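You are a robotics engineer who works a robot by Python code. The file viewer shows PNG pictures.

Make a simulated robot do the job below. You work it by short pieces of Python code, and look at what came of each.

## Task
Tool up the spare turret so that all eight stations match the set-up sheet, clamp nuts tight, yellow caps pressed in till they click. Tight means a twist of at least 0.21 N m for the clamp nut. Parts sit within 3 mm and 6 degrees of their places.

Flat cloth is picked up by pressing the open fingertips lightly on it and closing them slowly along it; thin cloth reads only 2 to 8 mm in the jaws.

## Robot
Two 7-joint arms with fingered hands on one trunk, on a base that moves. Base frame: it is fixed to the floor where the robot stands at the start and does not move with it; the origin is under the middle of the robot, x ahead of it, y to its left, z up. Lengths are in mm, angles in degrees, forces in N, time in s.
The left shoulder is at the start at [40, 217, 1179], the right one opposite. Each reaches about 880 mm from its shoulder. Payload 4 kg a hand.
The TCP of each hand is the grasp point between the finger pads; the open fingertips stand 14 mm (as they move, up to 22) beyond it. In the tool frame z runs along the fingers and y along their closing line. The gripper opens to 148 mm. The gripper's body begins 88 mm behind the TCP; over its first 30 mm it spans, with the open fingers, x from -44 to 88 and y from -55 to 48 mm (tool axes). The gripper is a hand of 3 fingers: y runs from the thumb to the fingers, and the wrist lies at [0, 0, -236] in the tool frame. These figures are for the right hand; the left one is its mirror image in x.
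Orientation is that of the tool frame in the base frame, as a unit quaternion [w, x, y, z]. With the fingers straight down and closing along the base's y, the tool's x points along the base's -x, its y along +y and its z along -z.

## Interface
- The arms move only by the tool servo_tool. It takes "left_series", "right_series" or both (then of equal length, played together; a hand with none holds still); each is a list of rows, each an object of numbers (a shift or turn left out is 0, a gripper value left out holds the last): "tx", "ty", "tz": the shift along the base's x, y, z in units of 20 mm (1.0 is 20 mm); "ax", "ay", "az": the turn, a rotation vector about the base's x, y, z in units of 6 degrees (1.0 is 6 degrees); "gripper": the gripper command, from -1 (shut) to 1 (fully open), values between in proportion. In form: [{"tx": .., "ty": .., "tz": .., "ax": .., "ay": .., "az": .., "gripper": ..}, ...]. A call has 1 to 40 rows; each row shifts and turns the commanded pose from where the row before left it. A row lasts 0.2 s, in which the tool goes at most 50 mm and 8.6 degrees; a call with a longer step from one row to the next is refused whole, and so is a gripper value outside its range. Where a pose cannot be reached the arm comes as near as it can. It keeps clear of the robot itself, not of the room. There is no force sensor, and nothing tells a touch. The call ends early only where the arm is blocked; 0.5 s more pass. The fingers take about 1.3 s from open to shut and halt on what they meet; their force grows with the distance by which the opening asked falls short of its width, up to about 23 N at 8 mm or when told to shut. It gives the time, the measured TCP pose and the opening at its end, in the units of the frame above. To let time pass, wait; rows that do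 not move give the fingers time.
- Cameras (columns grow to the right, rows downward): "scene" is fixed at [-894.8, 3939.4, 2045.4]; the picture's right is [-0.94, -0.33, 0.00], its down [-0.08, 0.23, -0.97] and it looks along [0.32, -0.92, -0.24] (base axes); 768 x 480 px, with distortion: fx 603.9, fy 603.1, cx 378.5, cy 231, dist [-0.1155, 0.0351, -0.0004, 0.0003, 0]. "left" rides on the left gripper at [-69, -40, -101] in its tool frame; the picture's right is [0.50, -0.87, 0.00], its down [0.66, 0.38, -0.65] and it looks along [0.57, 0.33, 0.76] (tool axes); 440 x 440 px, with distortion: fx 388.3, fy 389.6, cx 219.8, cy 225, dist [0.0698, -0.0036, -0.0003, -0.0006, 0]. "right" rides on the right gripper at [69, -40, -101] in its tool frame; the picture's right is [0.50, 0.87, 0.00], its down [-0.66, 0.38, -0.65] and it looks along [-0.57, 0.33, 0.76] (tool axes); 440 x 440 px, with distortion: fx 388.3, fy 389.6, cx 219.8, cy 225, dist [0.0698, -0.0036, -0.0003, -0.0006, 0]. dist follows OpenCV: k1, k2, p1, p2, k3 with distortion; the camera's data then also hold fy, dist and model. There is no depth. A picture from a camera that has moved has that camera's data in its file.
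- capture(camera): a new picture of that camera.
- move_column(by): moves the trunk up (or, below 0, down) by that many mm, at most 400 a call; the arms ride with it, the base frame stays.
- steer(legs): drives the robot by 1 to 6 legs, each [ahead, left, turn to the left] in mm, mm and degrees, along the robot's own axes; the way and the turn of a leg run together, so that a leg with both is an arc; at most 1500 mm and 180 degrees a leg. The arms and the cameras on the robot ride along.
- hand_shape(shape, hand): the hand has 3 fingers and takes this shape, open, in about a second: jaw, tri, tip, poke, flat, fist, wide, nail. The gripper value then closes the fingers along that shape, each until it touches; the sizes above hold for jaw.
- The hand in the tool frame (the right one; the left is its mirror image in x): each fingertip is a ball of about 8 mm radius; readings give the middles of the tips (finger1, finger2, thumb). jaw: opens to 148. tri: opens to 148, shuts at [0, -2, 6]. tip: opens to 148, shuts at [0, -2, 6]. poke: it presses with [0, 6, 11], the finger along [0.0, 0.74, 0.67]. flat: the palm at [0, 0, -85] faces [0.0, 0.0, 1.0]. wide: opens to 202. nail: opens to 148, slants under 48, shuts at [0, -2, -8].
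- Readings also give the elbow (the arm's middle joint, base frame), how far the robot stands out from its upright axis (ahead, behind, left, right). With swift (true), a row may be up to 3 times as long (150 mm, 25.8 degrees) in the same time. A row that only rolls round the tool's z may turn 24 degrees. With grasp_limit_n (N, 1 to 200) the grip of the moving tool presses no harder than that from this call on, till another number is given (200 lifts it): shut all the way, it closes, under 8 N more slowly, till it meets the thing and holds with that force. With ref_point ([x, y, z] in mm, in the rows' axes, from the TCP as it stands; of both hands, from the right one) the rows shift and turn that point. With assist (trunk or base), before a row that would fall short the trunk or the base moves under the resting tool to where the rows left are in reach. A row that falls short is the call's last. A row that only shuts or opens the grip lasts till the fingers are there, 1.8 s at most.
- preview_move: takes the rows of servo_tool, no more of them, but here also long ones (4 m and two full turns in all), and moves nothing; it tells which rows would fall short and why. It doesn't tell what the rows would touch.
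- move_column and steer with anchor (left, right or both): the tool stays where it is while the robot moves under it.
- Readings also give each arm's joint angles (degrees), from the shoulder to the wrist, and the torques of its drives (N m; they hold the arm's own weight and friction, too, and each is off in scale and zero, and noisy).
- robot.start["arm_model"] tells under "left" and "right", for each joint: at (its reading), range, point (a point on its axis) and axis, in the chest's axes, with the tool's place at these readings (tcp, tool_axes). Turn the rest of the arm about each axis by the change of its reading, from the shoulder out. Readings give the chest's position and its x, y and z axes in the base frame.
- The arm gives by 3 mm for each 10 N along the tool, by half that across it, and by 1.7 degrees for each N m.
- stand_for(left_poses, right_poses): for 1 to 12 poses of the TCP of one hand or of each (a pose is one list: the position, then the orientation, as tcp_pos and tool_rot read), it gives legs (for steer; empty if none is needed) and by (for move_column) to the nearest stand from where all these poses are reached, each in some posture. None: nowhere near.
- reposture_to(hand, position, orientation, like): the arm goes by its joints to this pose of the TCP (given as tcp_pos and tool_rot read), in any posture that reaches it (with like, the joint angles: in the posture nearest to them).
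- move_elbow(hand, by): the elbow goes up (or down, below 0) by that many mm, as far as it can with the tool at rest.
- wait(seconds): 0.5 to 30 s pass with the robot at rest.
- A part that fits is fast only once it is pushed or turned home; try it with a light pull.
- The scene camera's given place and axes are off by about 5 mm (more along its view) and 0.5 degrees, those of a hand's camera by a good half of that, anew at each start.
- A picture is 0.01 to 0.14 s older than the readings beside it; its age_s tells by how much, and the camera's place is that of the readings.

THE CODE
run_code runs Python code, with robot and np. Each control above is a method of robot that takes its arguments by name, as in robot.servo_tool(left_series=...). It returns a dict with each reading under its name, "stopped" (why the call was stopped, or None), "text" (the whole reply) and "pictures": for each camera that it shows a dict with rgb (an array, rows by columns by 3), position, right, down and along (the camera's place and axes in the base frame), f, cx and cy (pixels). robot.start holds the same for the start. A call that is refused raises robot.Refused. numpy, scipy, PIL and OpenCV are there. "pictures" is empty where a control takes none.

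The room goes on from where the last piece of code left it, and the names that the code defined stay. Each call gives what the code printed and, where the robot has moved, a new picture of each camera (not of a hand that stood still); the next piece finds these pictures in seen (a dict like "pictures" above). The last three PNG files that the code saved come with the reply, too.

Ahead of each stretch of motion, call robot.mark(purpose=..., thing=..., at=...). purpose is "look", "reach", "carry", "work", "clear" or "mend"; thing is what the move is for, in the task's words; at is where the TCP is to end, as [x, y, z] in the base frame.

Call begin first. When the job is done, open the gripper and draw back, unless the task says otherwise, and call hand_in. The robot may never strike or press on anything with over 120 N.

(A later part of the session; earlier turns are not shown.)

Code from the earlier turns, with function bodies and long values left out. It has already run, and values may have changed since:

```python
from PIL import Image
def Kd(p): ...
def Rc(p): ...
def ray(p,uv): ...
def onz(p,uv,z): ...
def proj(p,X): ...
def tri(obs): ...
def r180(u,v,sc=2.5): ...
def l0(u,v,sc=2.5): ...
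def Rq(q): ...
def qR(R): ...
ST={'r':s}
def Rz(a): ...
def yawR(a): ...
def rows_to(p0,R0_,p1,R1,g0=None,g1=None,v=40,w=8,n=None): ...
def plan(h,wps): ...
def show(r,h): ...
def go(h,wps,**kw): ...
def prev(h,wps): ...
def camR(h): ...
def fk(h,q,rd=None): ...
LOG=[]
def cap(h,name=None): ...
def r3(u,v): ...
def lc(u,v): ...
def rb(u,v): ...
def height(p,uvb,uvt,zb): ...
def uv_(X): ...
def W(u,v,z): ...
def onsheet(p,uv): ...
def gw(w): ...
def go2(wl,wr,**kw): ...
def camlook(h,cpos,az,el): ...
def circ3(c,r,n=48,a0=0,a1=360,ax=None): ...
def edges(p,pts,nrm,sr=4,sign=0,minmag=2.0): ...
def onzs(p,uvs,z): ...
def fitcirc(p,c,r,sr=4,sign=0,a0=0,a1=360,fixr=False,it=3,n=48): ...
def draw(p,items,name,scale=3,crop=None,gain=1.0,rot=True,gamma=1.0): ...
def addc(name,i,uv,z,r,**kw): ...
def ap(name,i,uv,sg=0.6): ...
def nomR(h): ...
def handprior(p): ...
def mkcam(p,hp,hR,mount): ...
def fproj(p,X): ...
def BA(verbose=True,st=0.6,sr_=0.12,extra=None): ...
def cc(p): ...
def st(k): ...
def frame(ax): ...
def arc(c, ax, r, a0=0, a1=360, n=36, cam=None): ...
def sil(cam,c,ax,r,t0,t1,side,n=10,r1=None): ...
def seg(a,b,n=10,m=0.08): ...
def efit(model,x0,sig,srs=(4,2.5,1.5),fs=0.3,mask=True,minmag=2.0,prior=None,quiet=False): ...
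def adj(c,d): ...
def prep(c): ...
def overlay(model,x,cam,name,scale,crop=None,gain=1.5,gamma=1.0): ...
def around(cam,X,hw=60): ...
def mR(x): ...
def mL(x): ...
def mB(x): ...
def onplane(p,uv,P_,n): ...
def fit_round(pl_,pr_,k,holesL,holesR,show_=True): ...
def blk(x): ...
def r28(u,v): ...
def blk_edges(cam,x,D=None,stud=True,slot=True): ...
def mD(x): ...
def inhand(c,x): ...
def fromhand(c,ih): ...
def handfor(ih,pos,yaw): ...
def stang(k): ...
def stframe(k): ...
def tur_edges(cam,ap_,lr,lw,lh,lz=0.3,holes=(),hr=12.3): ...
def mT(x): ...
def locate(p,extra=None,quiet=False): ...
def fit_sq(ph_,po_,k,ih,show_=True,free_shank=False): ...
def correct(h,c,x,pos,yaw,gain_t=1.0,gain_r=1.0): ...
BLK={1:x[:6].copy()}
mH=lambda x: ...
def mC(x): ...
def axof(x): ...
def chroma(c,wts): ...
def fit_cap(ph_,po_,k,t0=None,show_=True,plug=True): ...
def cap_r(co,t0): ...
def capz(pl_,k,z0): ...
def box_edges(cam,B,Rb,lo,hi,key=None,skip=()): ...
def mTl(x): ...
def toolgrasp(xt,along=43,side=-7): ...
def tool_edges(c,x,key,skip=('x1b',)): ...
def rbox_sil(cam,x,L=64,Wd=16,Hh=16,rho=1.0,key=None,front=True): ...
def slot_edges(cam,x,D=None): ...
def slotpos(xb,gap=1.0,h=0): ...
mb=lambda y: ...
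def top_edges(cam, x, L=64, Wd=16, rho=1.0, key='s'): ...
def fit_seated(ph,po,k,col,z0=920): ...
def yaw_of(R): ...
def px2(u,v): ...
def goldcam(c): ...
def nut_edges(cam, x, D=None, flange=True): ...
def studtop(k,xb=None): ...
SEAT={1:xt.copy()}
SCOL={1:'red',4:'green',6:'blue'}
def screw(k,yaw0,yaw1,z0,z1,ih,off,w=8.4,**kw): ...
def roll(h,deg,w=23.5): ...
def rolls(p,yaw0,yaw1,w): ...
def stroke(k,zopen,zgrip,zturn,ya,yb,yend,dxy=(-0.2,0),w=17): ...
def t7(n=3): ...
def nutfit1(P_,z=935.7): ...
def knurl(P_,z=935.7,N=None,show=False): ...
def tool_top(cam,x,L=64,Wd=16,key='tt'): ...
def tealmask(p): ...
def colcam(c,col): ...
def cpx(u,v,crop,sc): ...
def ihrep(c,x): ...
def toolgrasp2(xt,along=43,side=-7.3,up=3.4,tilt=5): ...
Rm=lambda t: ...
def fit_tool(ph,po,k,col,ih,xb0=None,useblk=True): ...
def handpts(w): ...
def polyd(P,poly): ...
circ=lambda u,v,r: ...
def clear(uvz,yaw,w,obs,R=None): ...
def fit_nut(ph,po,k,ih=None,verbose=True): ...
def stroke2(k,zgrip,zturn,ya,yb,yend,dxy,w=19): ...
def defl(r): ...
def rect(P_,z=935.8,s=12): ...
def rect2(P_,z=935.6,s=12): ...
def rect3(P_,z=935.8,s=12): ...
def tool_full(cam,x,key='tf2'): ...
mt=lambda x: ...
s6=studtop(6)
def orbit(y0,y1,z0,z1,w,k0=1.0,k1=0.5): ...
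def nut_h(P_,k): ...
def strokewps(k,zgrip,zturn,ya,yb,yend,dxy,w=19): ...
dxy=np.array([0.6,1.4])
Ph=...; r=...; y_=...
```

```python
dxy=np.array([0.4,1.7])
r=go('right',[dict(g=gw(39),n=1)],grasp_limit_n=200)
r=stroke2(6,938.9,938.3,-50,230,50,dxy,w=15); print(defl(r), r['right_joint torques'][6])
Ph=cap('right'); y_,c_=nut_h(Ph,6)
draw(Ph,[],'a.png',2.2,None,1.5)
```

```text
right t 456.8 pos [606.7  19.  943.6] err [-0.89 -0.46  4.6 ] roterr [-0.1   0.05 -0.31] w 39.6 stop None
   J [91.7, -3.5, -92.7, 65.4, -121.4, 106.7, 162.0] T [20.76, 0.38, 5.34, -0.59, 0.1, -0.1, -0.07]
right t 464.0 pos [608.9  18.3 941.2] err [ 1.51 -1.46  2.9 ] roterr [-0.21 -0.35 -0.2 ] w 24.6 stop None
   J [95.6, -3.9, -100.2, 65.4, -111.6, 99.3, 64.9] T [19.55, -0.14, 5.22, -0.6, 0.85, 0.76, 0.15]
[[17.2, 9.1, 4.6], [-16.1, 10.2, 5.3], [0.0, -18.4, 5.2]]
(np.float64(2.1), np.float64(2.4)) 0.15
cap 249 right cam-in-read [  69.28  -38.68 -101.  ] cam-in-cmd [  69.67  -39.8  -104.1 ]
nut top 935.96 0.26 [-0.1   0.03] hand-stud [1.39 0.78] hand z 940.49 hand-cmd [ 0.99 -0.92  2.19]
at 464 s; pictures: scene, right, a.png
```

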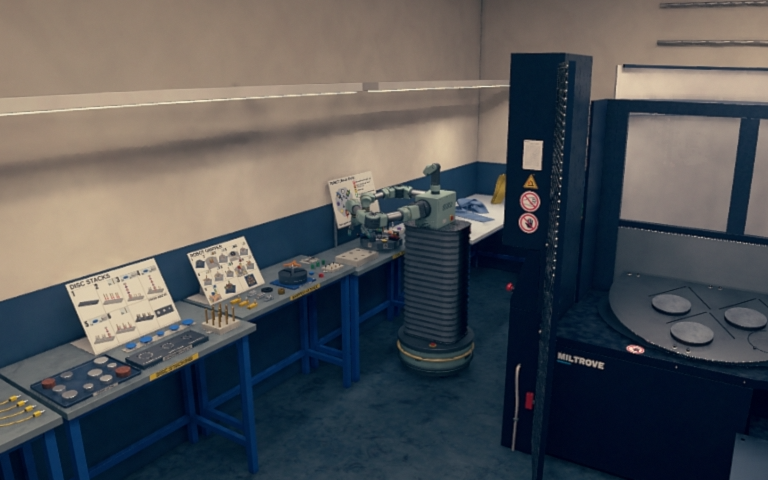

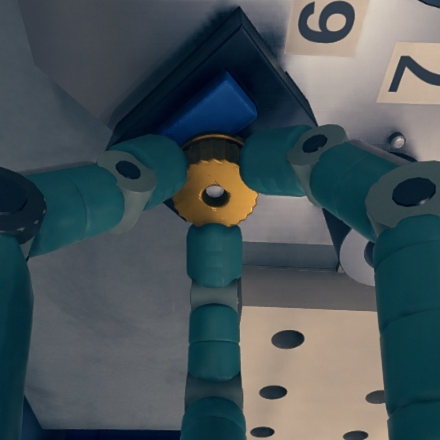

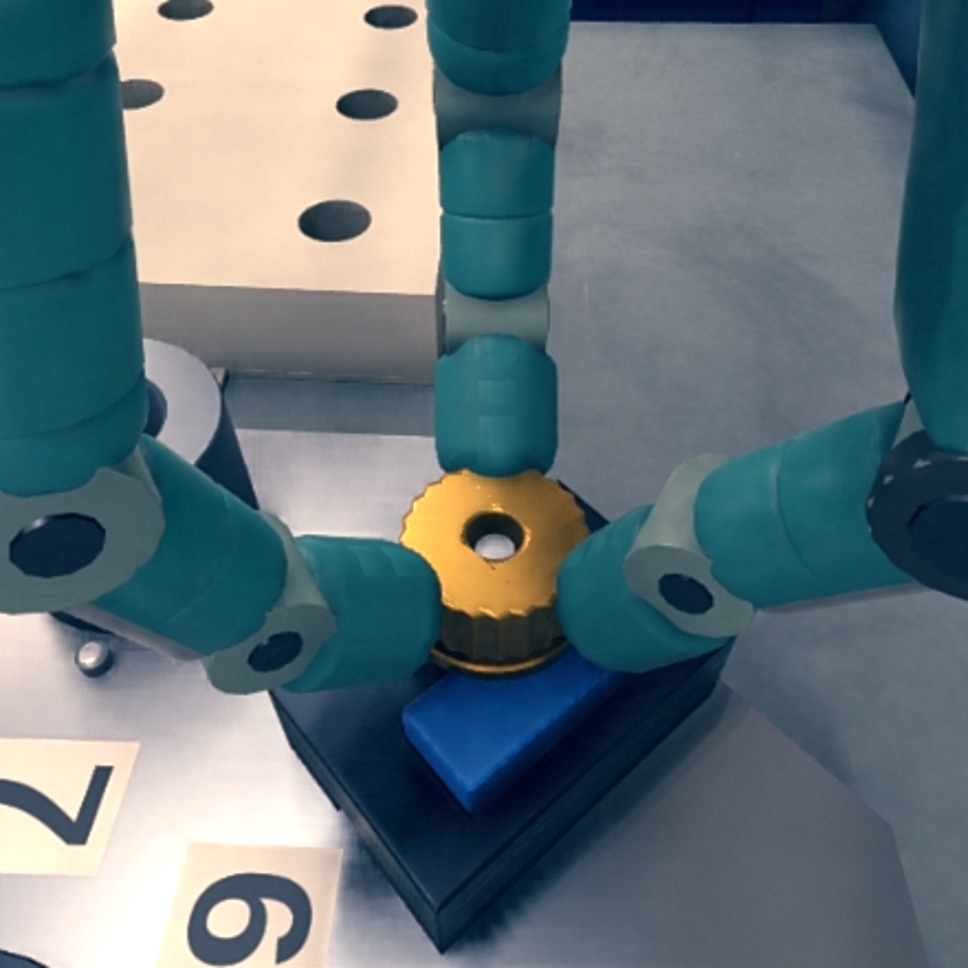

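```python
pt=np.r_[s6[:2]+[0.0,1.2],937.6]
r=go('right',rolls(pt,50,20,15)); print(defl(r), r['right_joint torques'][6], r['right_fingertips'])
Ph=cap('right'); draw(Ph,[],'a.png',2.2,None,1.5)
```

```text
right t 464.9 pos [605.4  17.4 942. ] err [-1.59 -1.86  4.4 ] roterr [-0.02  0.11 -0.19] w 24.2 stop None
   J [94.4, -3.5, -98.1, 65.7, -114.2, 101.4, 94.2] T [20.03, -1.16, 5.98, -1.14, 0.64, 0.06, 0.14]
(np.float64(11.5), np.float64(10.3)) 0.14 [[16.1, 5.4, 3.9], [-15.1, 12.8, 5.6], [0.0, -18.4, 5.2]]
cap 250 right cam-in-read [ 69.31 -39.59 -99.68] cam-in-cmd [  71.38  -40.59 -104.2 ]
at 465 s; pictures: scene, right, a.png
```

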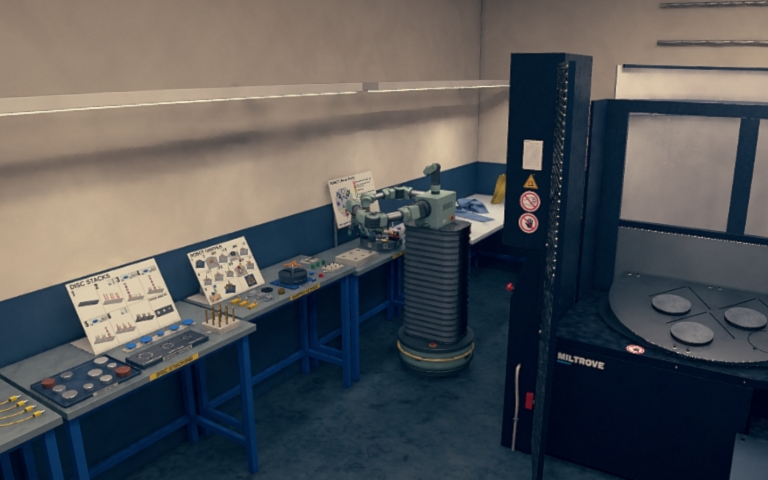

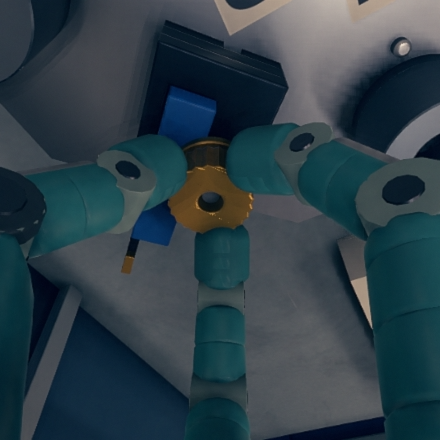

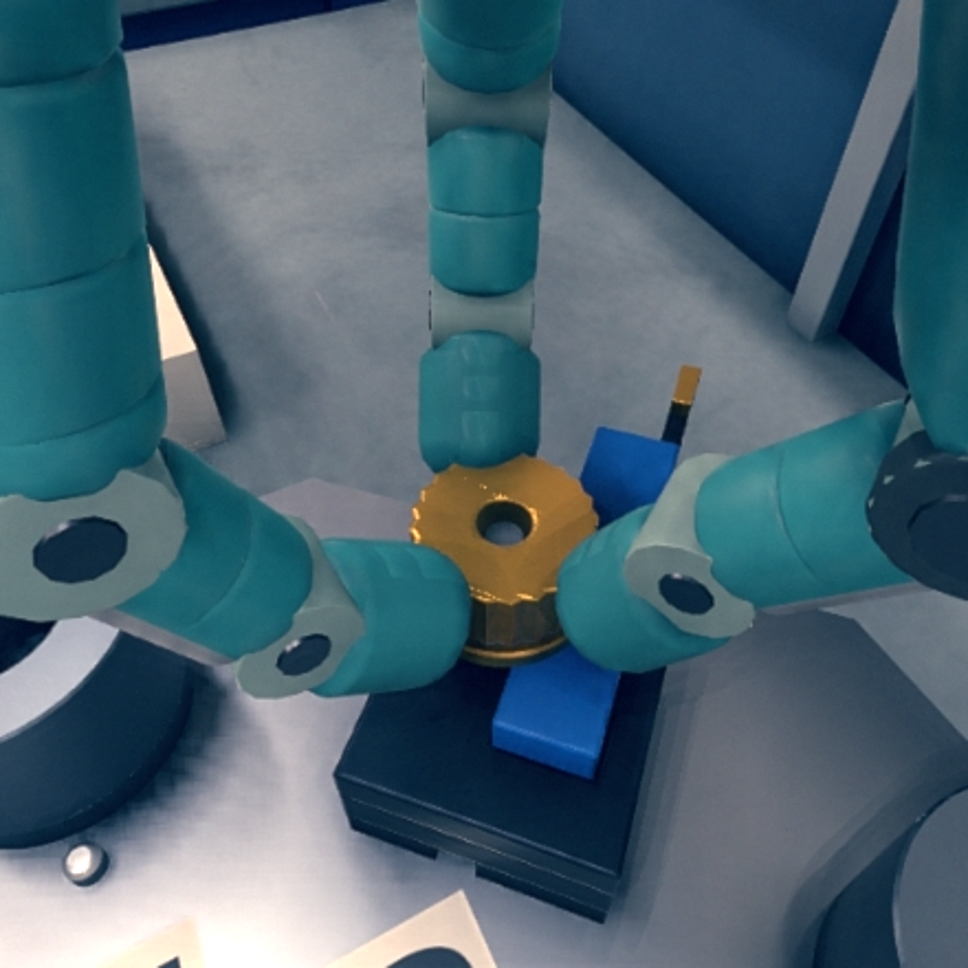

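```python
for i in (247,249,250):
    print(i,knurl(LOG[i],935.8)[0])
a=rect2(LOG[249],935.8);b=rect2(LOG[250],935.8)
Image.fromarray(np.hstack([a,b]).astype(np.uint8)).resize((1440,720),Image.BICUBIC).save('a.png')
nut_h(LOG[250],6)
for i,p in enumerate(LOG):
    if p['h']=='right' and 936<p['tcp'][2]<944 and i<234 and np.linalg.norm(p['tips'][0]-p['tips'][1])<45:
        t=p['tips']; print(i,uv_(p['tcp']).round(1),p['cmd'][0][2].round(1),round(yaw_of(p['cmd'][1])),defl({'right_fingertips':t}),t.tolist())
```

```text
247 {18: (np.float64(2.17), np.float64(15.08)), 19: (np.float64(2.25), np.float64(3.76)), 20: (np.float64(6.46), np.float64(10.8)), 21: (np.float64(1.63), np.float64(5.42)), 22: (np.float64(2.14), np.float64(9.06)), 23: (np.float64(5.0), np.float64(14.29)), 24: (np.float64(4.03), np.float64(11.45)), 25: (np.float64(1.04), np.float64(12.41)), 26: (np.float64(1.5), np.float64(2.97)), 27: (np.float64(4.25), np.float64(1.56))}
249 {18: (np.float64(0.24), np.float64(0.94)), 19: (np.float64(1.18), np.float64(11.09)), 20: (np.float64(2.04), np.float64(3.24)), 21: (np.float64(4.44), np.float64(5.93)), 22: (np.float64(2.69), np.float64(13.49)), 23: (np.float64(0.77), np.float64(12.11)), 24: (np.float64(7.27), np.float64(6.88)), 25: (np.float64(2.98), np.float64(14.11)), 26: (np.float64(2.8), np.float64(12.78)), 27: (np.float64(5.91), np.float64(7.57))}
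250 {18: (np.float64(2.42), np.float64(16.02)), 19: (np.float64(0.91), np.float64(7.9)), 20: (np.float64(2.98), np.float64(12.39)), 21: (np.float64(2.65), np.float64(10.71)), 22: (np.float64(2.28), np.float64(0.51)), 23: (np.float64(4.51), np.float64(8.19)), 24: (np.float64(3.62), np.float64(8.04)), 25: (np.float64(2.84), np.float64(12.36)), 26: (np.float64(2.48), np.float64(5.09)), 27: (np.float64(3.93), np.float64(5.88))}
nut top 935.72 0.26 [ 0.17 -0.16] hand-stud [-0.69 -1.25] hand z 940.15 hand-cmd [-0.69 -2.45  2.55]
141 [398.9  72.6 942.9] 942.0 -22 (np.float64(-1.7), np.float64(-2.9)) [[17.0, 10.5, 4.8], [-17.0, 8.7, 4.8], [0.1, -19.1, 5.8]]
145 [398.8  71.9 941.8] 941.2 -26 (np.float64(-1.5), np.float64(-2.3)) [[15.2, 9.3, 4.9], [-17.3, 9.1, 4.1], [-0.4, -18.7, 5.3]]
149 [399.   73.1 942.2] 941.0 150 (np.float64(-0.1), np.float64(1.0)) [[16.2, 9.4, 5.4], [-15.8, 9.5, 4.5], [-0.2, -20.2, 5.1]]
151 [398.9  72.8 941.7] 940.6 65 (np.float64(-4.6), np.float64(-0.8)) [[16.1, 11.1, 5.8], [-16.1, 9.0, 5.8], [-0.2, -20.2, 5.1]]
153 [398.9  73.5 941.7] 940.6 -28 (np.float64(0.1), np.float64(-0.8)) [[15.8, 9.1, 4.7], [-16.1, 9.0, 5.8], [-0.2, -20.2, 5.1]]
157 [398.7  73.2 940.6] 940.0 -160 (np.float64(1.5), np.float64(3.9)) [[17.7, 9.6, 5.1], [-16.5, 11.1, 5.7], [-0.1, -20.2, 5.7]]
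159 [398.1  73.5 940.9] 940.0 145 (np.float64(8.8), np.float64(2.8)) [[18.3, 7.1, 4.5], [-16.3, 10.5, 4.4], [-0.2, -19.3, 5.6]]
161 [401.5  71.6 941.1] 940.0 110 (np.float64(12.5), np.float64(12.5)) [[17.1, 5.4, 5.3], [-14.6, 13.4, 6.1], [-0.2, -18.1, 4.7]]
167 [400.6  71.3 939.3] 938.9 92 (np.float64(-0.3), np.float64(-3.2)) [[16.8, 9.8, 5.3], [-16.6, 8.4, 5.8], [-0.4, -19.4, 6.1]]
168 [399.4  72.5 939.3] 937.7 68 (np.float64(11.7), np.float64(14.1)) [[18.4, 6.1, 5.5], [-13.6, 13.2, 4.4], [0.6, -18.6, 6.3]]
178 [593.9 -33.6 942.2] 941.4 122 (np.float64(-17.2), np.float64(8.6)) [[5.1, 5.5, 3.8], [-7.9, 6.3, 3.1], [-0.6, -20.7, 5.9]]
194 [592.5  -0.2 943.7] 942.2 -62 (np.float64(0.8), np.float64(-1.3)) [[16.1, 9.0, 4.9], [-17.0, 9.3, 4.7], [-0.2, -19.7, 4.7]]
196 [592.8  -0.3 941.2] 941.7 -56 (np.float64(-3.0), np.float64(0.4)) [[16.0, 10.4, 6.0], [-16.2, 9.5, 6.3], [-0.1, -18.6, 5.8]]
198 [592.6  -1.  940.4] 940.5 -56 (np.float64(-0.6), np.float64(-2.2)) [[16.9, 10.0, 5.5], [-18.0, 9.5, 5.5], [0.6, -18.3, 5.1]]
200 [592.1  -1.  940.8] 940.3 -56 (np.float64(-2.2), np.float64(-0.2)) [[16.2, 10.2, 4.5], [-18.0, 10.3, 5.3], [-0.4, -17.9, 5.9]]
202 [592.1  -0.3 940.6] 939.5 65 (np.float64(-0.7), np.float64(0.1)) [[16.5, 9.8, 5.1], [-16.2, 9.4, 5.0], [-0.6, -19.0, 6.3]]
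204 [592.5  -0.4 940.3] 939.0 43 (np.float64(1.9), np.float64(0.1)) [[17.6, 9.4, 5.1], [-16.2, 9.4, 5.0], [-0.6, -19.0, 6.3]]
205 [592.6  -0.7 940.2] 939.0 21 (np.float64(8.1), np.float64(5.9)) [[17.9, 7.2, 5.2], [-15.2, 11.0, 5.0], [-0.6, -19.0, 6.3]]
207 [590.5  -0.2 940.2] 939.0 -7 (np.float64(13.7), np.float64(6.2)) [[15.0, 4.4, 3.7], [-16.4, 12.0, 5.4], [-0.6, -19.0, 6.3]]
210 [591.2  -2.  938.2] 938.6 30 (np.float64(5.6), np.float64(2.5)) [[16.3, 7.4, 5.7], [-16.5, 10.5, 6.1], [-0.4, -20.2, 5.2]]
212 [591.2  -1.6 937.9] 938.6 23 (np.float64(6.8), np.float64(8.1)) [[16.8, 7.2, 5.0], [-16.3, 12.8, 5.5], [-0.5, -19.3, 5.2]]
213 [591.7  -1.4 939.5] 938.6 16 (np.float64(2.0), np.float64(5.9)) [[16.0, 8.5, 4.4], [-15.6, 11.3, 5.8], [0.5, -20.3, 4.2]]
214 [592.   -1.3 939.8] 938.6 9 (np.float64(2.0), np.float64(0.5)) [[16.0, 8.5, 4.4], [-17.0, 10.0, 5.1], [-0.9, -19.0, 5.4]]
215 [592.3  -1.7 939.9] 938.6 2 (np.float64(8.0), np.float64(5.8)) [[17.1, 6.9, 5.1], [-16.1, 11.6, 5.1], [-0.9, -19.0, 5.4]]
216 [590.1  -1.  940.4] 938.6 -5 (np.float64(6.3), np.float64(6.6)) [[15.0, 6.6, 4.8], [-15.6, 11.6, 4.2], [-0.9, -19.0, 5.4]]
217 [591.8   1.  939.5] 938.6 -12 (np.float64(-59.7), np.float64(6.3)) [[0.1, 17.7, -2.2], [-15.0, 11.0, 4.6], [0.1, -21.1, 5.3]]
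219 [593.6  -1.5 939.9] 938.8 36 (np.float64(-0.3), np.float64(0.5)) [[17.1, 10.0, 6.1], [-17.3, 10.2, 5.9], [0.2, -16.9, 5.9]]
220 [595.2  -3.8 940.3] 938.2 0 (np.float64(21.4), np.float64(19.8)) [[19.9, 3.0, 4.9], [-12.6, 14.9, 4.7], [0.7, -16.2, 6.5]]
226 [618.  152.  942.1] 940.7 -149 (np.float64(-10.0), np.float64(23.1)) [[6.9, 5.8, 3.2], [-5.1, 6.8, 4.0], [0.5, -21.3, 5.6]]
at 465 s; pictures: a.png
```

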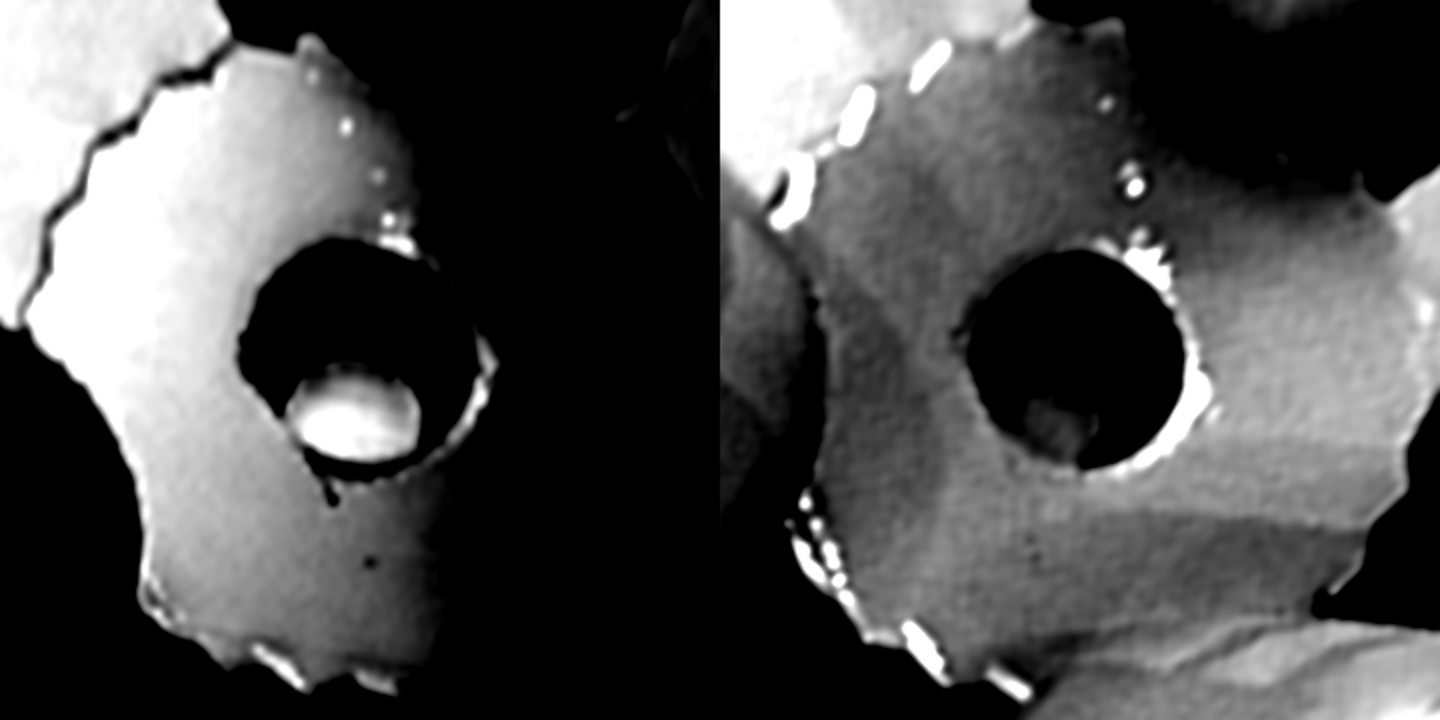

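```python
pf=np.r_[s6[:2]+[0.7,1.4],937.2]
r=go('right',[dict(g=gw(36),n=1)])
r=go('right',rolls(pf,20,58,19)+[dict(p=pf,n=1),dict(p=pf,g=-1,n=1)]); print(defl(r), r['right_fingertips'])
Pa=cap('right'); nut_h(Pa,6); print(knurl(Pa,935.8,24)[0])
draw(Pa,[],'a.png',2.2,None,1.5)
```

```text
right t 466.6 pos [606.   18.2 941.2] err [-0.99 -1.06  3.6 ] roterr [-0.19  0.43 -0.3 ] w 35.0 stop None
   J [94.4, -3.7, -98.2, 65.4, -114.1, 101.5, 94.0] T [21.48, 0.57, 5.39, -1.33, 0.09, -0.09, -0.03]
right t 469.1 pos [607.1  17.6 939.3] err [-0.59 -1.86  2.1 ] roterr [-0.41  0.03  0.15] w 24.3 stop None
   J [96.0, -4.1, -101.4, 65.2, -109.9, 98.4, 56.7] T [21.0, 0.33, 5.72, -1.08, 0.55, 0.21, 0.02]
(np.float64(2.4), np.float64(4.5)) [[16.1, 8.4, 5.2], [-15.3, 10.5, 7.3], [-0.2, -19.7, 5.4]]
cap 251 right cam-in-read [ 68.74 -37.57 -99.64] cam-in-cmd [  69.89  -37.9  -102.3 ]
nut top 935.74 0.27 [-0.11  0.02] hand-stud [-0.13  0.81] hand z 938.6 hand-cmd [-0.83 -0.59  1.4 ]
{24: (np.float64(6.14), np.float64(8.01))}
at 469 s; pictures: scene, right, a.png
```

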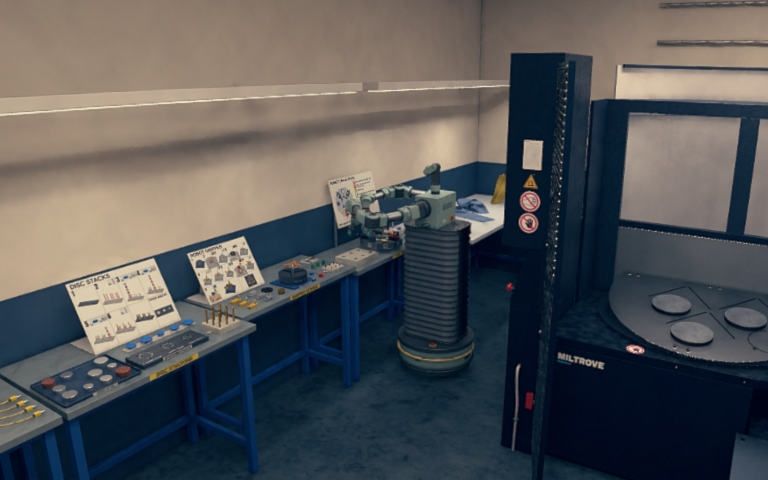

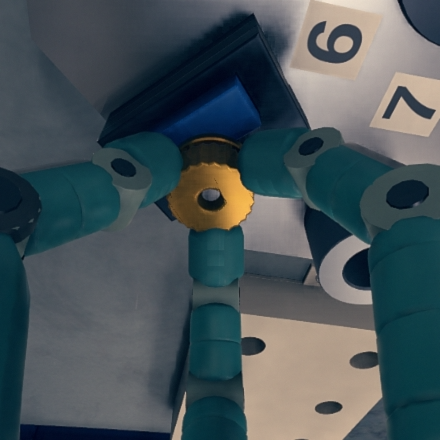

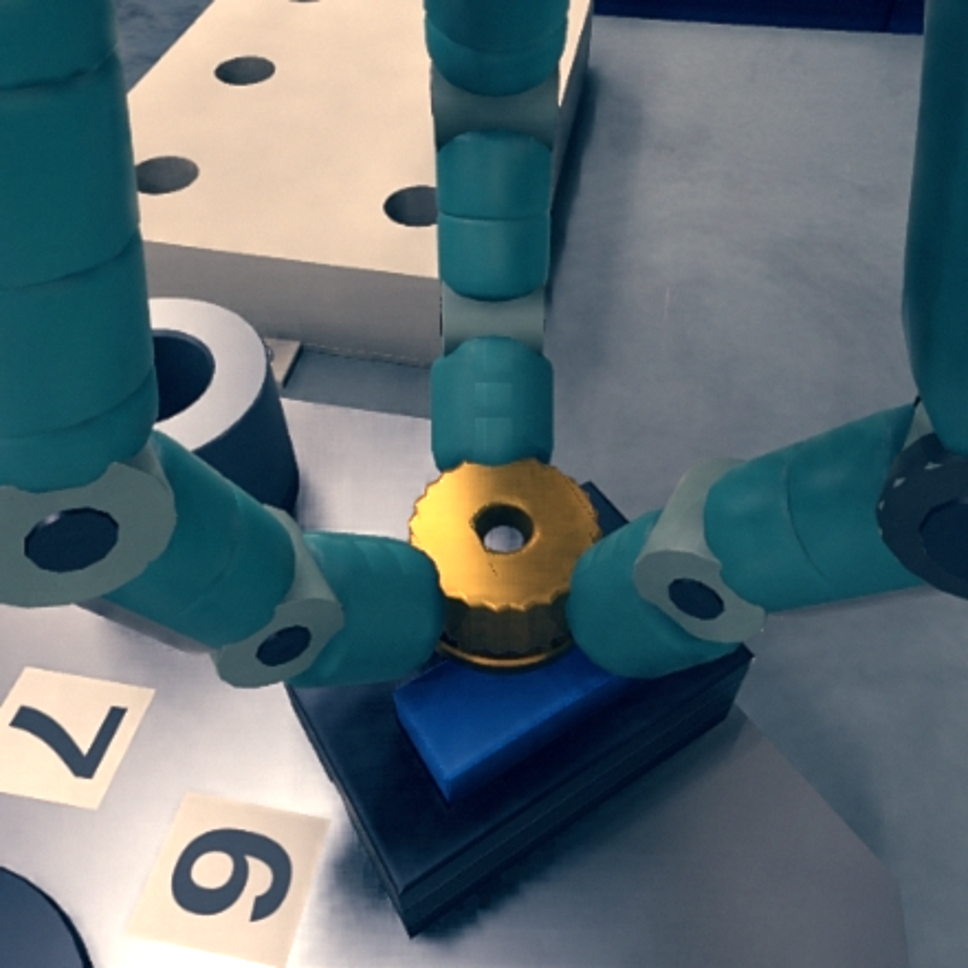

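```python
pt=pf+[0.9,-0.2,-0.4]
r=go('right',rolls(pt,58,22,18)); print(defl(r), r['right_joint torques'][6], r['right_fingertips'])
Pb=cap('right'); print(knurl(Pb,935.8,24)[0]); nut_h(Pb,6)
draw(Pb,[],'a.png',2.2,None,1.5)
```

```text
right t 470.1 pos [605.6  18.  939.2] err [-2.99 -1.26  2.4 ] roterr [-0.02  0.11 -0.57] w 23.0 stop None
   J [94.6, -3.9, -99.0, 65.2, -113.0, 100.6, 92.5] T [22.07, -0.04, 5.61, -2.66, -0.6, -1.0, 0.1]
(np.float64(15.2), np.float64(21.3)) 0.1 [[15.1, 4.0, 3.8], [-12.0, 15.0, 5.2], [-0.2, -19.7, 5.4]]
cap 252 right cam-in-read [  69.31  -38.37 -100.68] cam-in-cmd [  72.74  -37.76 -103.2 ]
{24: (np.float64(4.71), np.float64(7.82))}
nut top 936.45 0.26 [ 0.16 -0.16] hand-stud [-2.34 -0.13] hand z 938.58 hand-cmd [-3.94 -1.33  1.78]
at 470 s; pictures: scene, right, a.png
```

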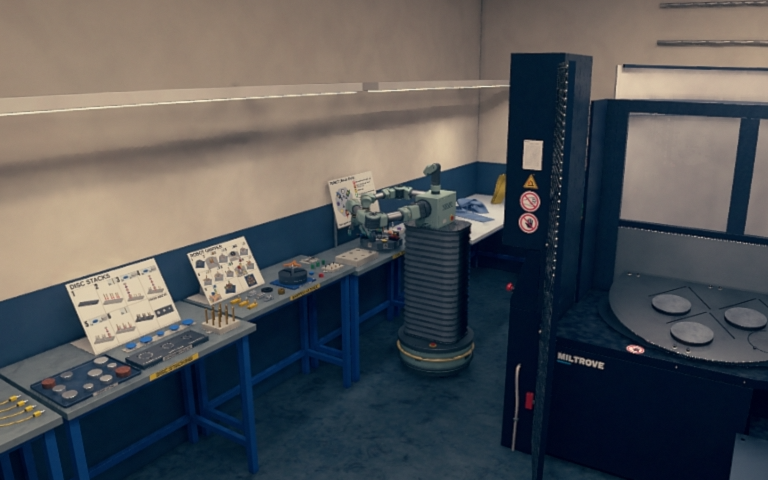

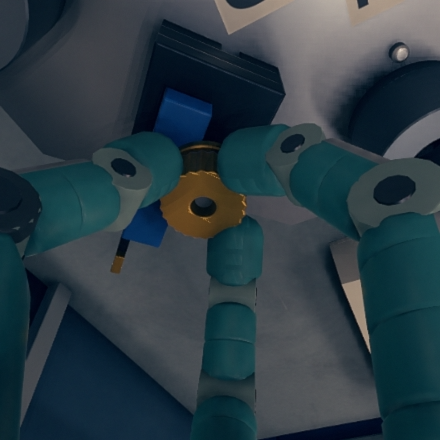

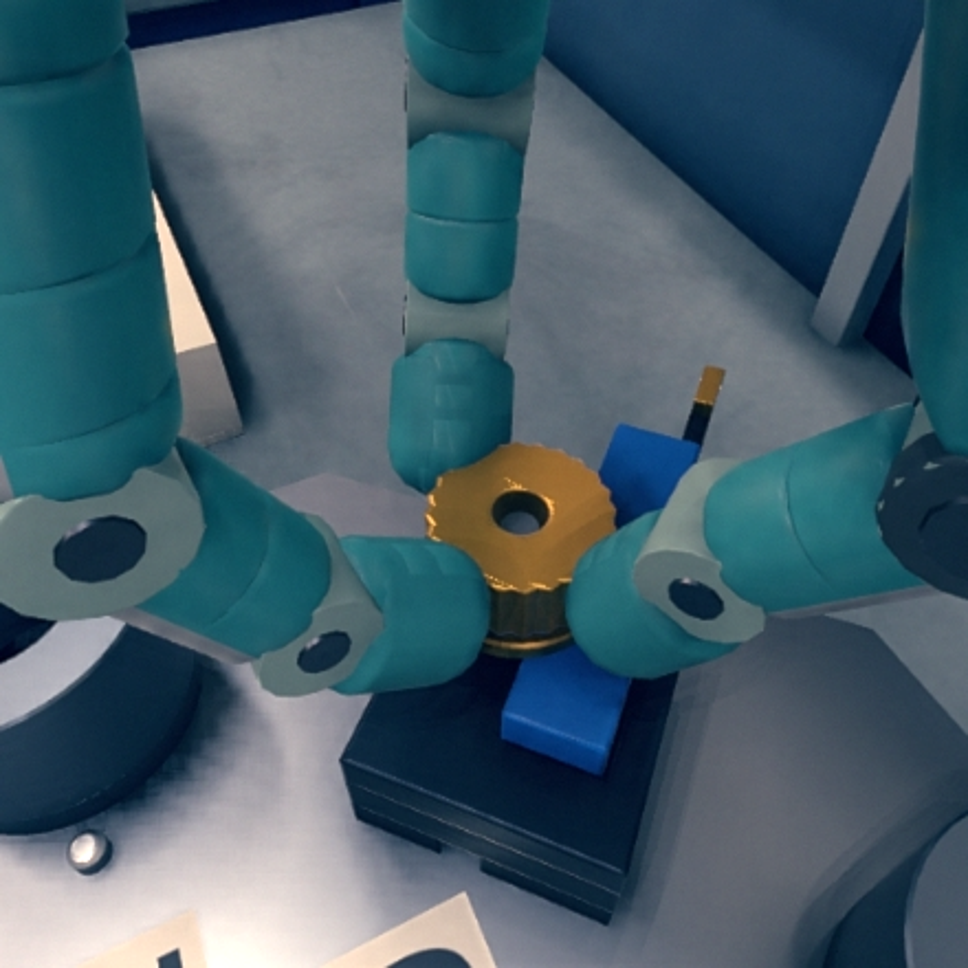

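```python
r=go('right',[dict(g=gw(36),n=1)])
Pc=cap('right'); print(knurl(Pc,935.8,24)[0]); nut_h(Pc,6)
for i,k in ((161,1),(167,1),(168,1),(205,4),(207,4),(210,4),(212,4),(216,4),(219,4),(220,4),(249,6),(250,6),(251,6),(252,6)):
    P_=LOG[i]; ch,t=nutfit1(P_,935.7)
    o=ch['hR'].inv().apply(t-ch['hp']); cm=P_['cmd'][1].inv().apply(studtop(k)-P_['cmd'][0])
    tp=P_['tips']; ang=np.degrees(np.arctan2(tp[:,1]-o[1],tp[:,0]-o[0]))
    print(i,k,'yaw',round(yaw_of(P_['cmd'][1])),'nut in hand',o.round(1),'stud in cmd',cm[:2].round(1),'ang',ang.round(0),'rad',np.hypot(tp[:,1]-o[1],tp[:,0]-o[0]).round(1))
ims=[draw(LOG[i],[],None,3,(130,100,300,290),1.5) for i in (168,220,250,252)]
Image.fromarray(np.vstack([np.hstack(ims[:2]),np.hstack(ims[2:])])).save('a.png')
```

```text
right t 471.2 pos [609.   18.3 940.3] err [ 0.41 -0.96  3.5 ] roterr [-0.16  0.2  -0.21] w 36.4 stop None
   J [94.8, -4.0, -99.1, 64.8, -112.9, 100.7, 92.2] T [21.68, 0.82, 4.99, -1.22, 0.09, -0.09, -0.05]
cap 253 right cam-in-read [ 70.41 -37.52 -99.35] cam-in-cmd [  70.1   -38.18 -103.2 ]
{24: (np.float64(6.45), np.float64(8.34))}
nut top 935.54 0.24 [ 0.21 -0.09] hand-stud [0.25 0.21] hand z 939.1 hand-cmd [-1.35 -0.99  2.3 ]
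161 1 yaw 110 nut in hand [-2.3  0.8  5.1] stud in cmd [ 0.2 -0.3] ang [ 13. 134. -84.] rad [20.  17.6 19. ]
167 1 yaw 92 nut in hand [-0.1  1.1  3.9] stud in cmd [-0.4 -0.9] ang [ 27. 156. -91.] rad [19.  18.1 20.5]
168 1 yaw 68 nut in hand [1.  1.1 3.6] stud in cmd [-0.8 -0.7] ang [ 16. 140. -91.] rad [18.1 18.9 19.7]
205 4 yaw 21 nut in hand [-0.   0.5  4.7] stud in cmd [ 0.5 -0.5] ang [ 21. 145. -92.] rad [19.1 18.5 19.5]
207 4 yaw -7 nut in hand [-2.9  0.   4.2] stud in cmd [ 0.2 -0.6] ang [ 14. 138. -83.] rad [18.5 18.  19.2]
210 4 yaw 30 nut in hand [-1.6  0.3  3.3] stud in cmd [0.2 0.9] ang [ 22. 146. -87.] rad [19.3 18.  20.5]
212 4 yaw 23 nut in hand [-1.8  0.5  3.5] stud in cmd [0.3 0.8] ang [ 20. 140. -86.] rad [19.8 19.  19.8]
216 4 yaw -5 nut in hand [-2.7 -0.2  3.8] stud in cmd [0.7 0.6] ang [ 21. 138. -85.] rad [18.9 17.5 18.9]
219 4 yaw 36 nut in hand [-0.2  2.3  4.2] stud in cmd [0.7 1.9] ang [ 24. 155. -89.] rad [19.  18.8 19.2]
220 4 yaw 0 nut in hand [-0.7 -0.3  3.1] stud in cmd [2.4 1.3] ang [  9. 128. -85.] rad [20.9 19.3 15.9]
249 6 yaw 50 nut in hand [0.9 1.  5.4] stud in cmd [ 1.6 -0.8] ang [ 26. 152. -93.] rad [18.2 19.3 19.4]
250 6 yaw 20 nut in hand [-2.6  1.1  6. ] stud in cmd [ 0.4 -1.1] ang [ 13. 137. -82.] rad [19.2 17.1 19.7]
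251 6 yaw 58 nut in hand [ 0.4 -0.3  3.2] stud in cmd [ 1.6 -0.1] ang [ 29. 146. -92.] rad [17.9 19.  19.4]
252 6 yaw 22 nut in hand [-3.2 -0.7  3.2] stud in cmd [ 1.9 -0.5] ang [ 15. 119. -81.] rad [18.9 18.  19.2]
at 471 s; pictures: scene, right, a.png
```

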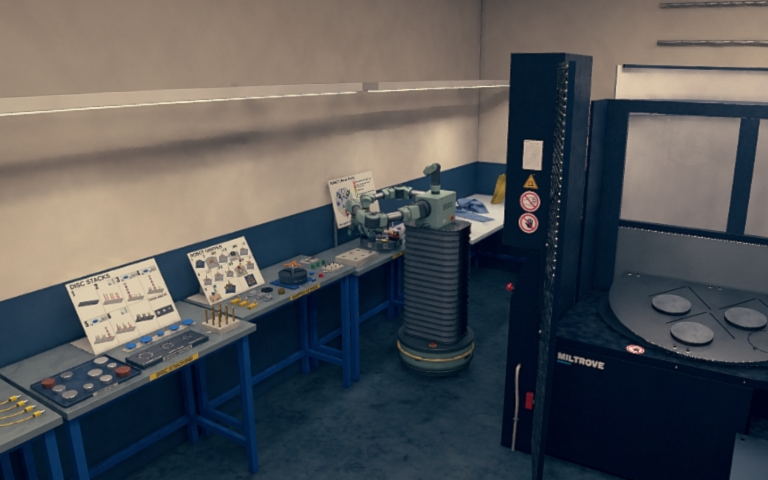

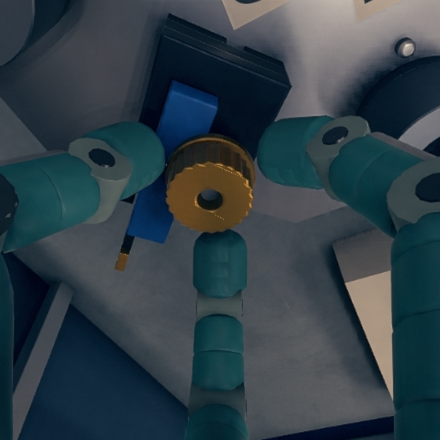

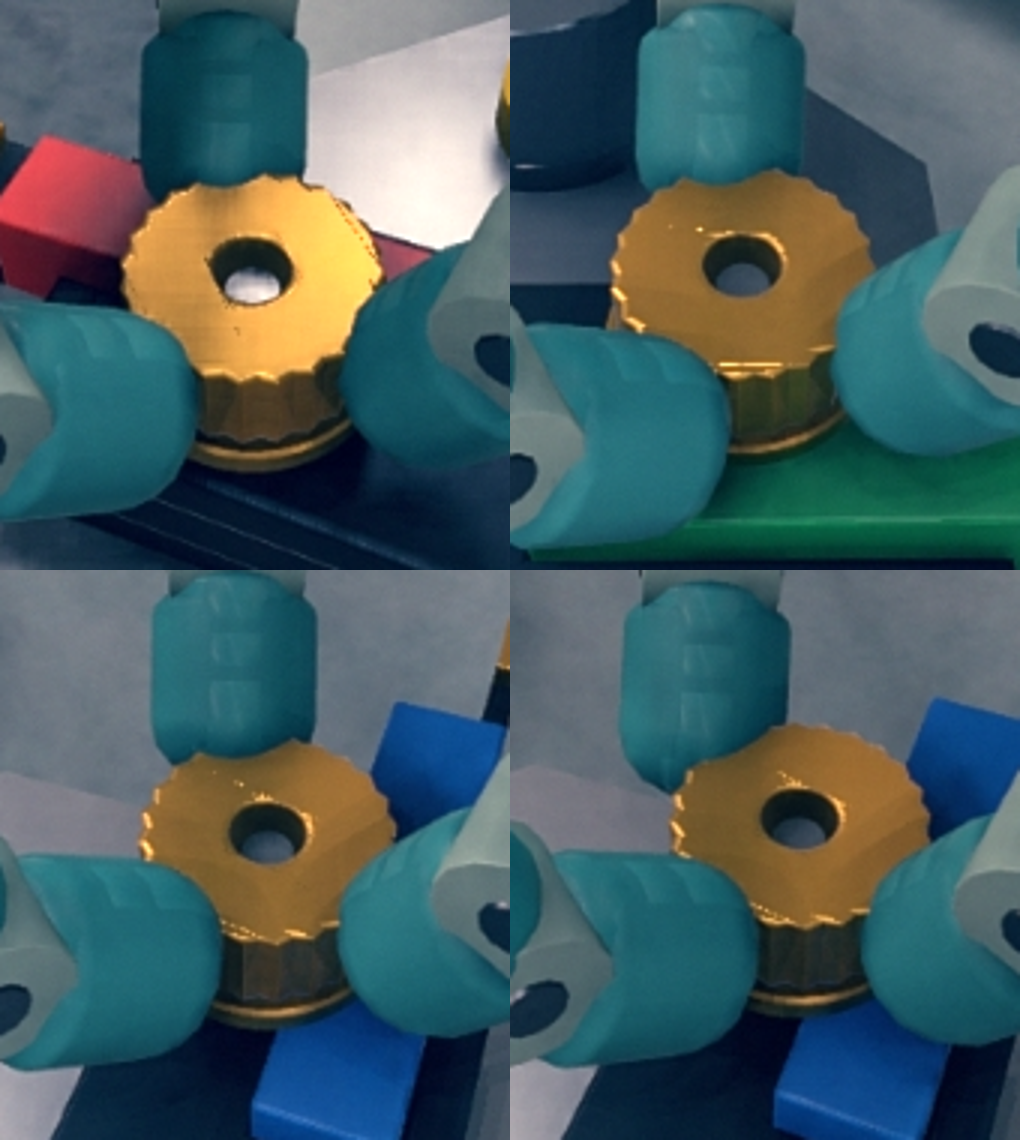

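```python
lag=np.array([-1.1,-0.8])
def ptw(yaw,ih,z): 
    R=yawR(yaw); return dict(p=np.r_[s6[:2]-R.apply(np.r_[ih,0])[:2]-lag,z],R=R,n=1)
a=ptw(58,[0.9,1.7],937.0)
r=go('right',[ptw(40,[0.5,0.8],937.0),a,dict(n=1),dict(g=-1,n=1)]); print(defl(r), r['right_fingertips'])
Pa=cap('right'); ch,t=nutfit1(Pa,935.7); print('nut in hand',ch['hR'].inv().apply(t-ch['hp']),knurl(Pa,935.8,24)[0])
r=go('right',[ptw(42,[2.3,1.7],936.8),ptw(26,[3.7,1.7],936.6)]); print(defl(r), r['right_joint torques'][6], r['right_fingertips'])
Pb=cap('right'); ch,t=nutfit1(Pb,935.7); print('nut in hand',ch['hR'].inv().apply(t-ch['hp']),knurl(Pb,935.8,24)[0])
ims=[draw(P_,[],None,3,(130,100,300,290),1.5) for P_ in (Pa,Pb)]
Image.fromarray(np.hstack(ims)).save('a.png')
```

```text
right t 473.5 pos [609.6  17.6 940. ] err [-0.41 -1.12  3.  ] roterr [-0.04 -0.16 -0.  ] w 25.1 stop None
   J [96.2, -4.1, -101.9, 64.8, -109.1, 97.7, 56.5] T [21.87, 0.72, 5.39, -1.15, 0.38, 0.17, 0.0]
(np.float64(1.4), np.float64(0.4)) [[17.8, 9.7, 5.4], [-17.2, 10.1, 5.3], [0.7, -18.1, 5.7]]
cap 254 right cam-in-read [  68.38  -38.1  -100.15] cam-in-cmd [  69.63  -38.07 -103.2 ]
nut in hand [-0.95  2.28  5.79] {24: (np.float64(6.99), np.float64(7.25))}
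right t 474.5 pos [611.2  16.6 939.1] err [-0.96 -2.35  2.5 ] roterr [-0.27  0.17 -0.23] w 25.8 stop None
   J [95.2, -4.3, -100.1, 63.8, -111.6, 99.8, 87.6] T [21.51, -1.7, 6.73, -1.72, 0.48, -0.37, 0.21]
(np.float64(19.5), np.float64(18.4)) 0.21 [[20.0, 3.7, 5.0], [-12.6, 14.2, 4.1], [-0.1, -17.0, 3.6]]
cap 255 right cam-in-read [  70.63  -37.96 -101.05] cam-in-cmd [  72.19  -39.06 -104.  ]
nut in hand [0.53 2.61 4.26] {24: (np.float64(2.6), np.float64(10.14))}
at 475 s; pictures: scene, right, a.png
```

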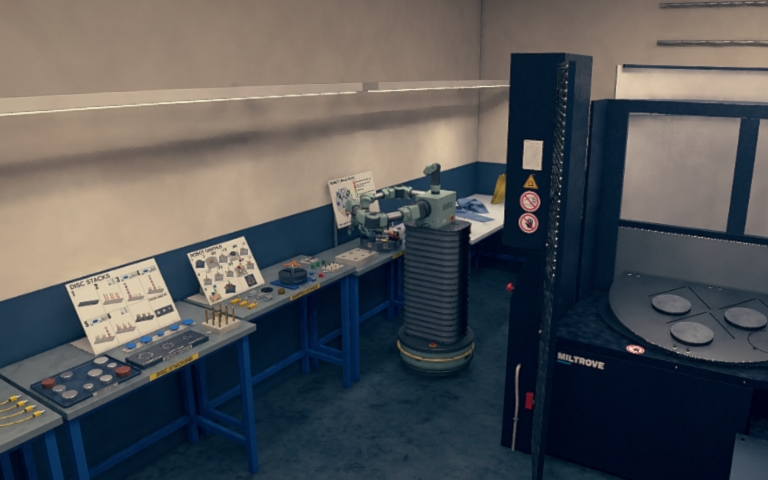

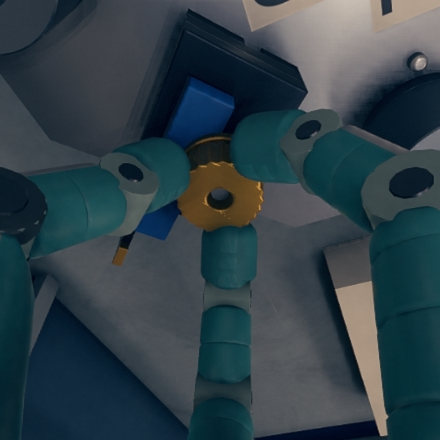

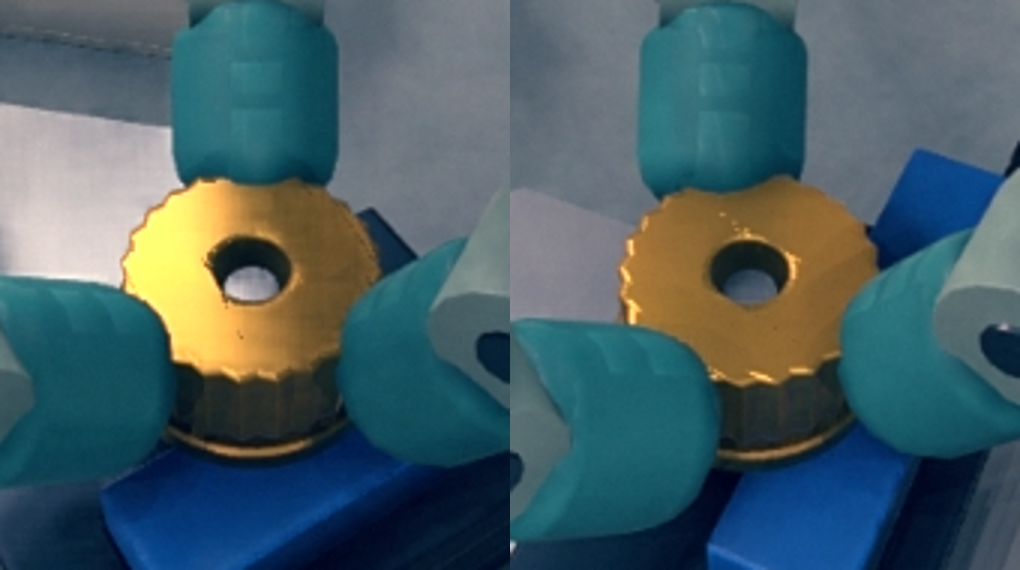

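```python
r=go('right',[ptw(15,[4.6,1.6],936.4)]); print(defl(r), r['right_joint torques'][6], r['right_fingertips'])
Pd=cap('right'); ch,t=nutfit1(Pd,935.7); print('nut in hand',ch['hR'].inv().apply(t-ch['hp']),knurl(Pd,935.8,24)[0])
ims=[draw(P_,[],None,3,(130,100,300,290),1.5) for P_ in (Pb,Pd)]
Image.fromarray(np.hstack(ims)).save('a.png')
```

```text
right t 475.4 pos [610.6  17.6 941.2] err [-2.35 -0.9   4.8 ] roterr [-0.23 -0.03  0.17] w 25.7 stop None
   J [94.8, -4.4, -99.5, 63.7, -112.5, 100.4, 97.8] T [20.79, -0.11, 5.92, -1.64, 0.12, -0.63, 0.41]
(np.float64(6.5), np.float64(12.8)) 0.41 [[19.1, 8.3, 5.5], [-13.3, 12.3, 3.7], [-0.1, -18.9, 5.1]]
cap 256 right cam-in-read [ 70.12 -39.82 -97.41] cam-in-cmd [  72.45  -39.91 -102.4 ]
nut in hand [1.04 1.78 5.07] {24: (np.float64(5.03), np.float64(0.68))}
at 475 s; pictures: scene, right, a.png
```

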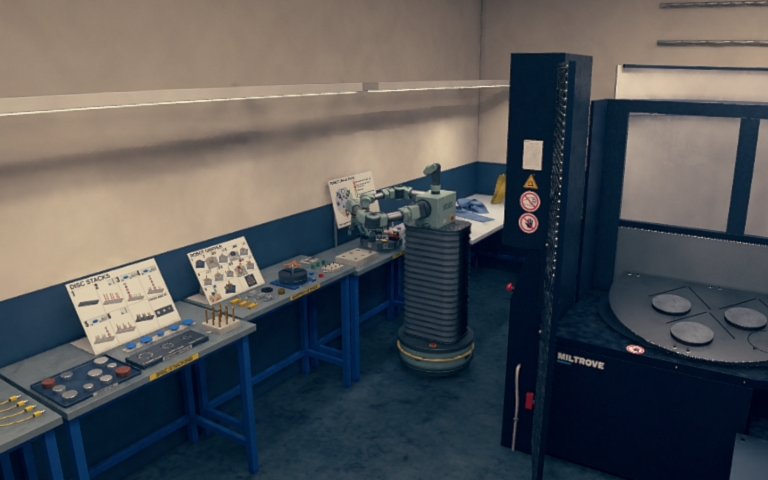

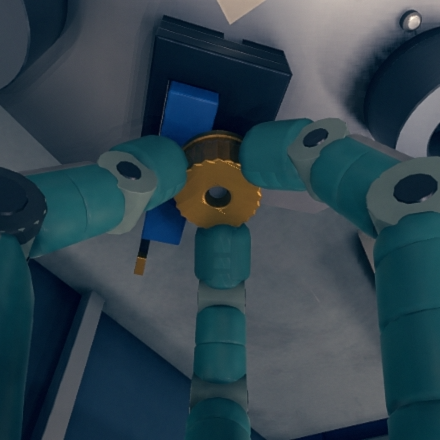

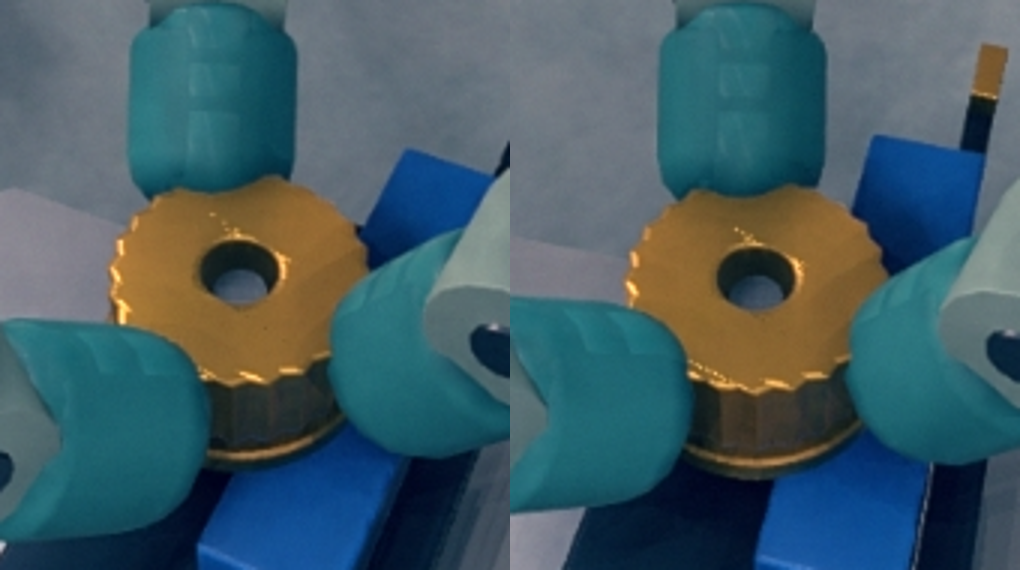

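```python
v=t7(2)
Pe=cap('right'); Po=cap('left'); ch,t=nutfit1(Pe,935.7); print('nut in hand',ch['hR'].inv().apply(t-ch['hp']),knurl(Pe,935.8,24)[0]); nut_h(Pe,6)
print(ST['r']['right_joint torques'],ST['r']['right_tcp_pos'])
draw(Po,[],'b.png',10,around(cc(Po),studtop(6),45),1.5)
ims=[draw(P_,[],None,3,(130,100,300,290),1.5) for P_ in (Pd,Pe)]
Image.fromarray(np.hstack(ims)).save('a.png')
```

```text
T7 [0.34, 0.17] 0.255 [[12.7, 14.0, 4.2], [-10.7, -10.4, -3.8], [-0.4, -13.0, 3.6]]
cap 257 right cam-in-read [ 69.27 -38.47 -99.21] cam-in-cmd [  75.47  -43.45 -104.  ]
cap 258 left cam-in-read [ -69.73  -39.37 -101.66] cam-in-cmd [ -68.4   -38.23 -101.3 ]
nut in hand [1.14 0.01 4.22] {24: (np.float64(0.86), np.float64(11.87))}
nut top 936.61 0.31 [ 0.17 -0.14] hand-stud [-0.57 -6.47] hand z 938.6 hand-cmd [-6.53 -6.92  2.2 ]
[23.09, -3.85, 8.56, -2.9, -0.7, -3.21, 0.17] [607.8, 11.3, 940.5]
at 476 s; pictures: scene, right, b.png, a.png
```

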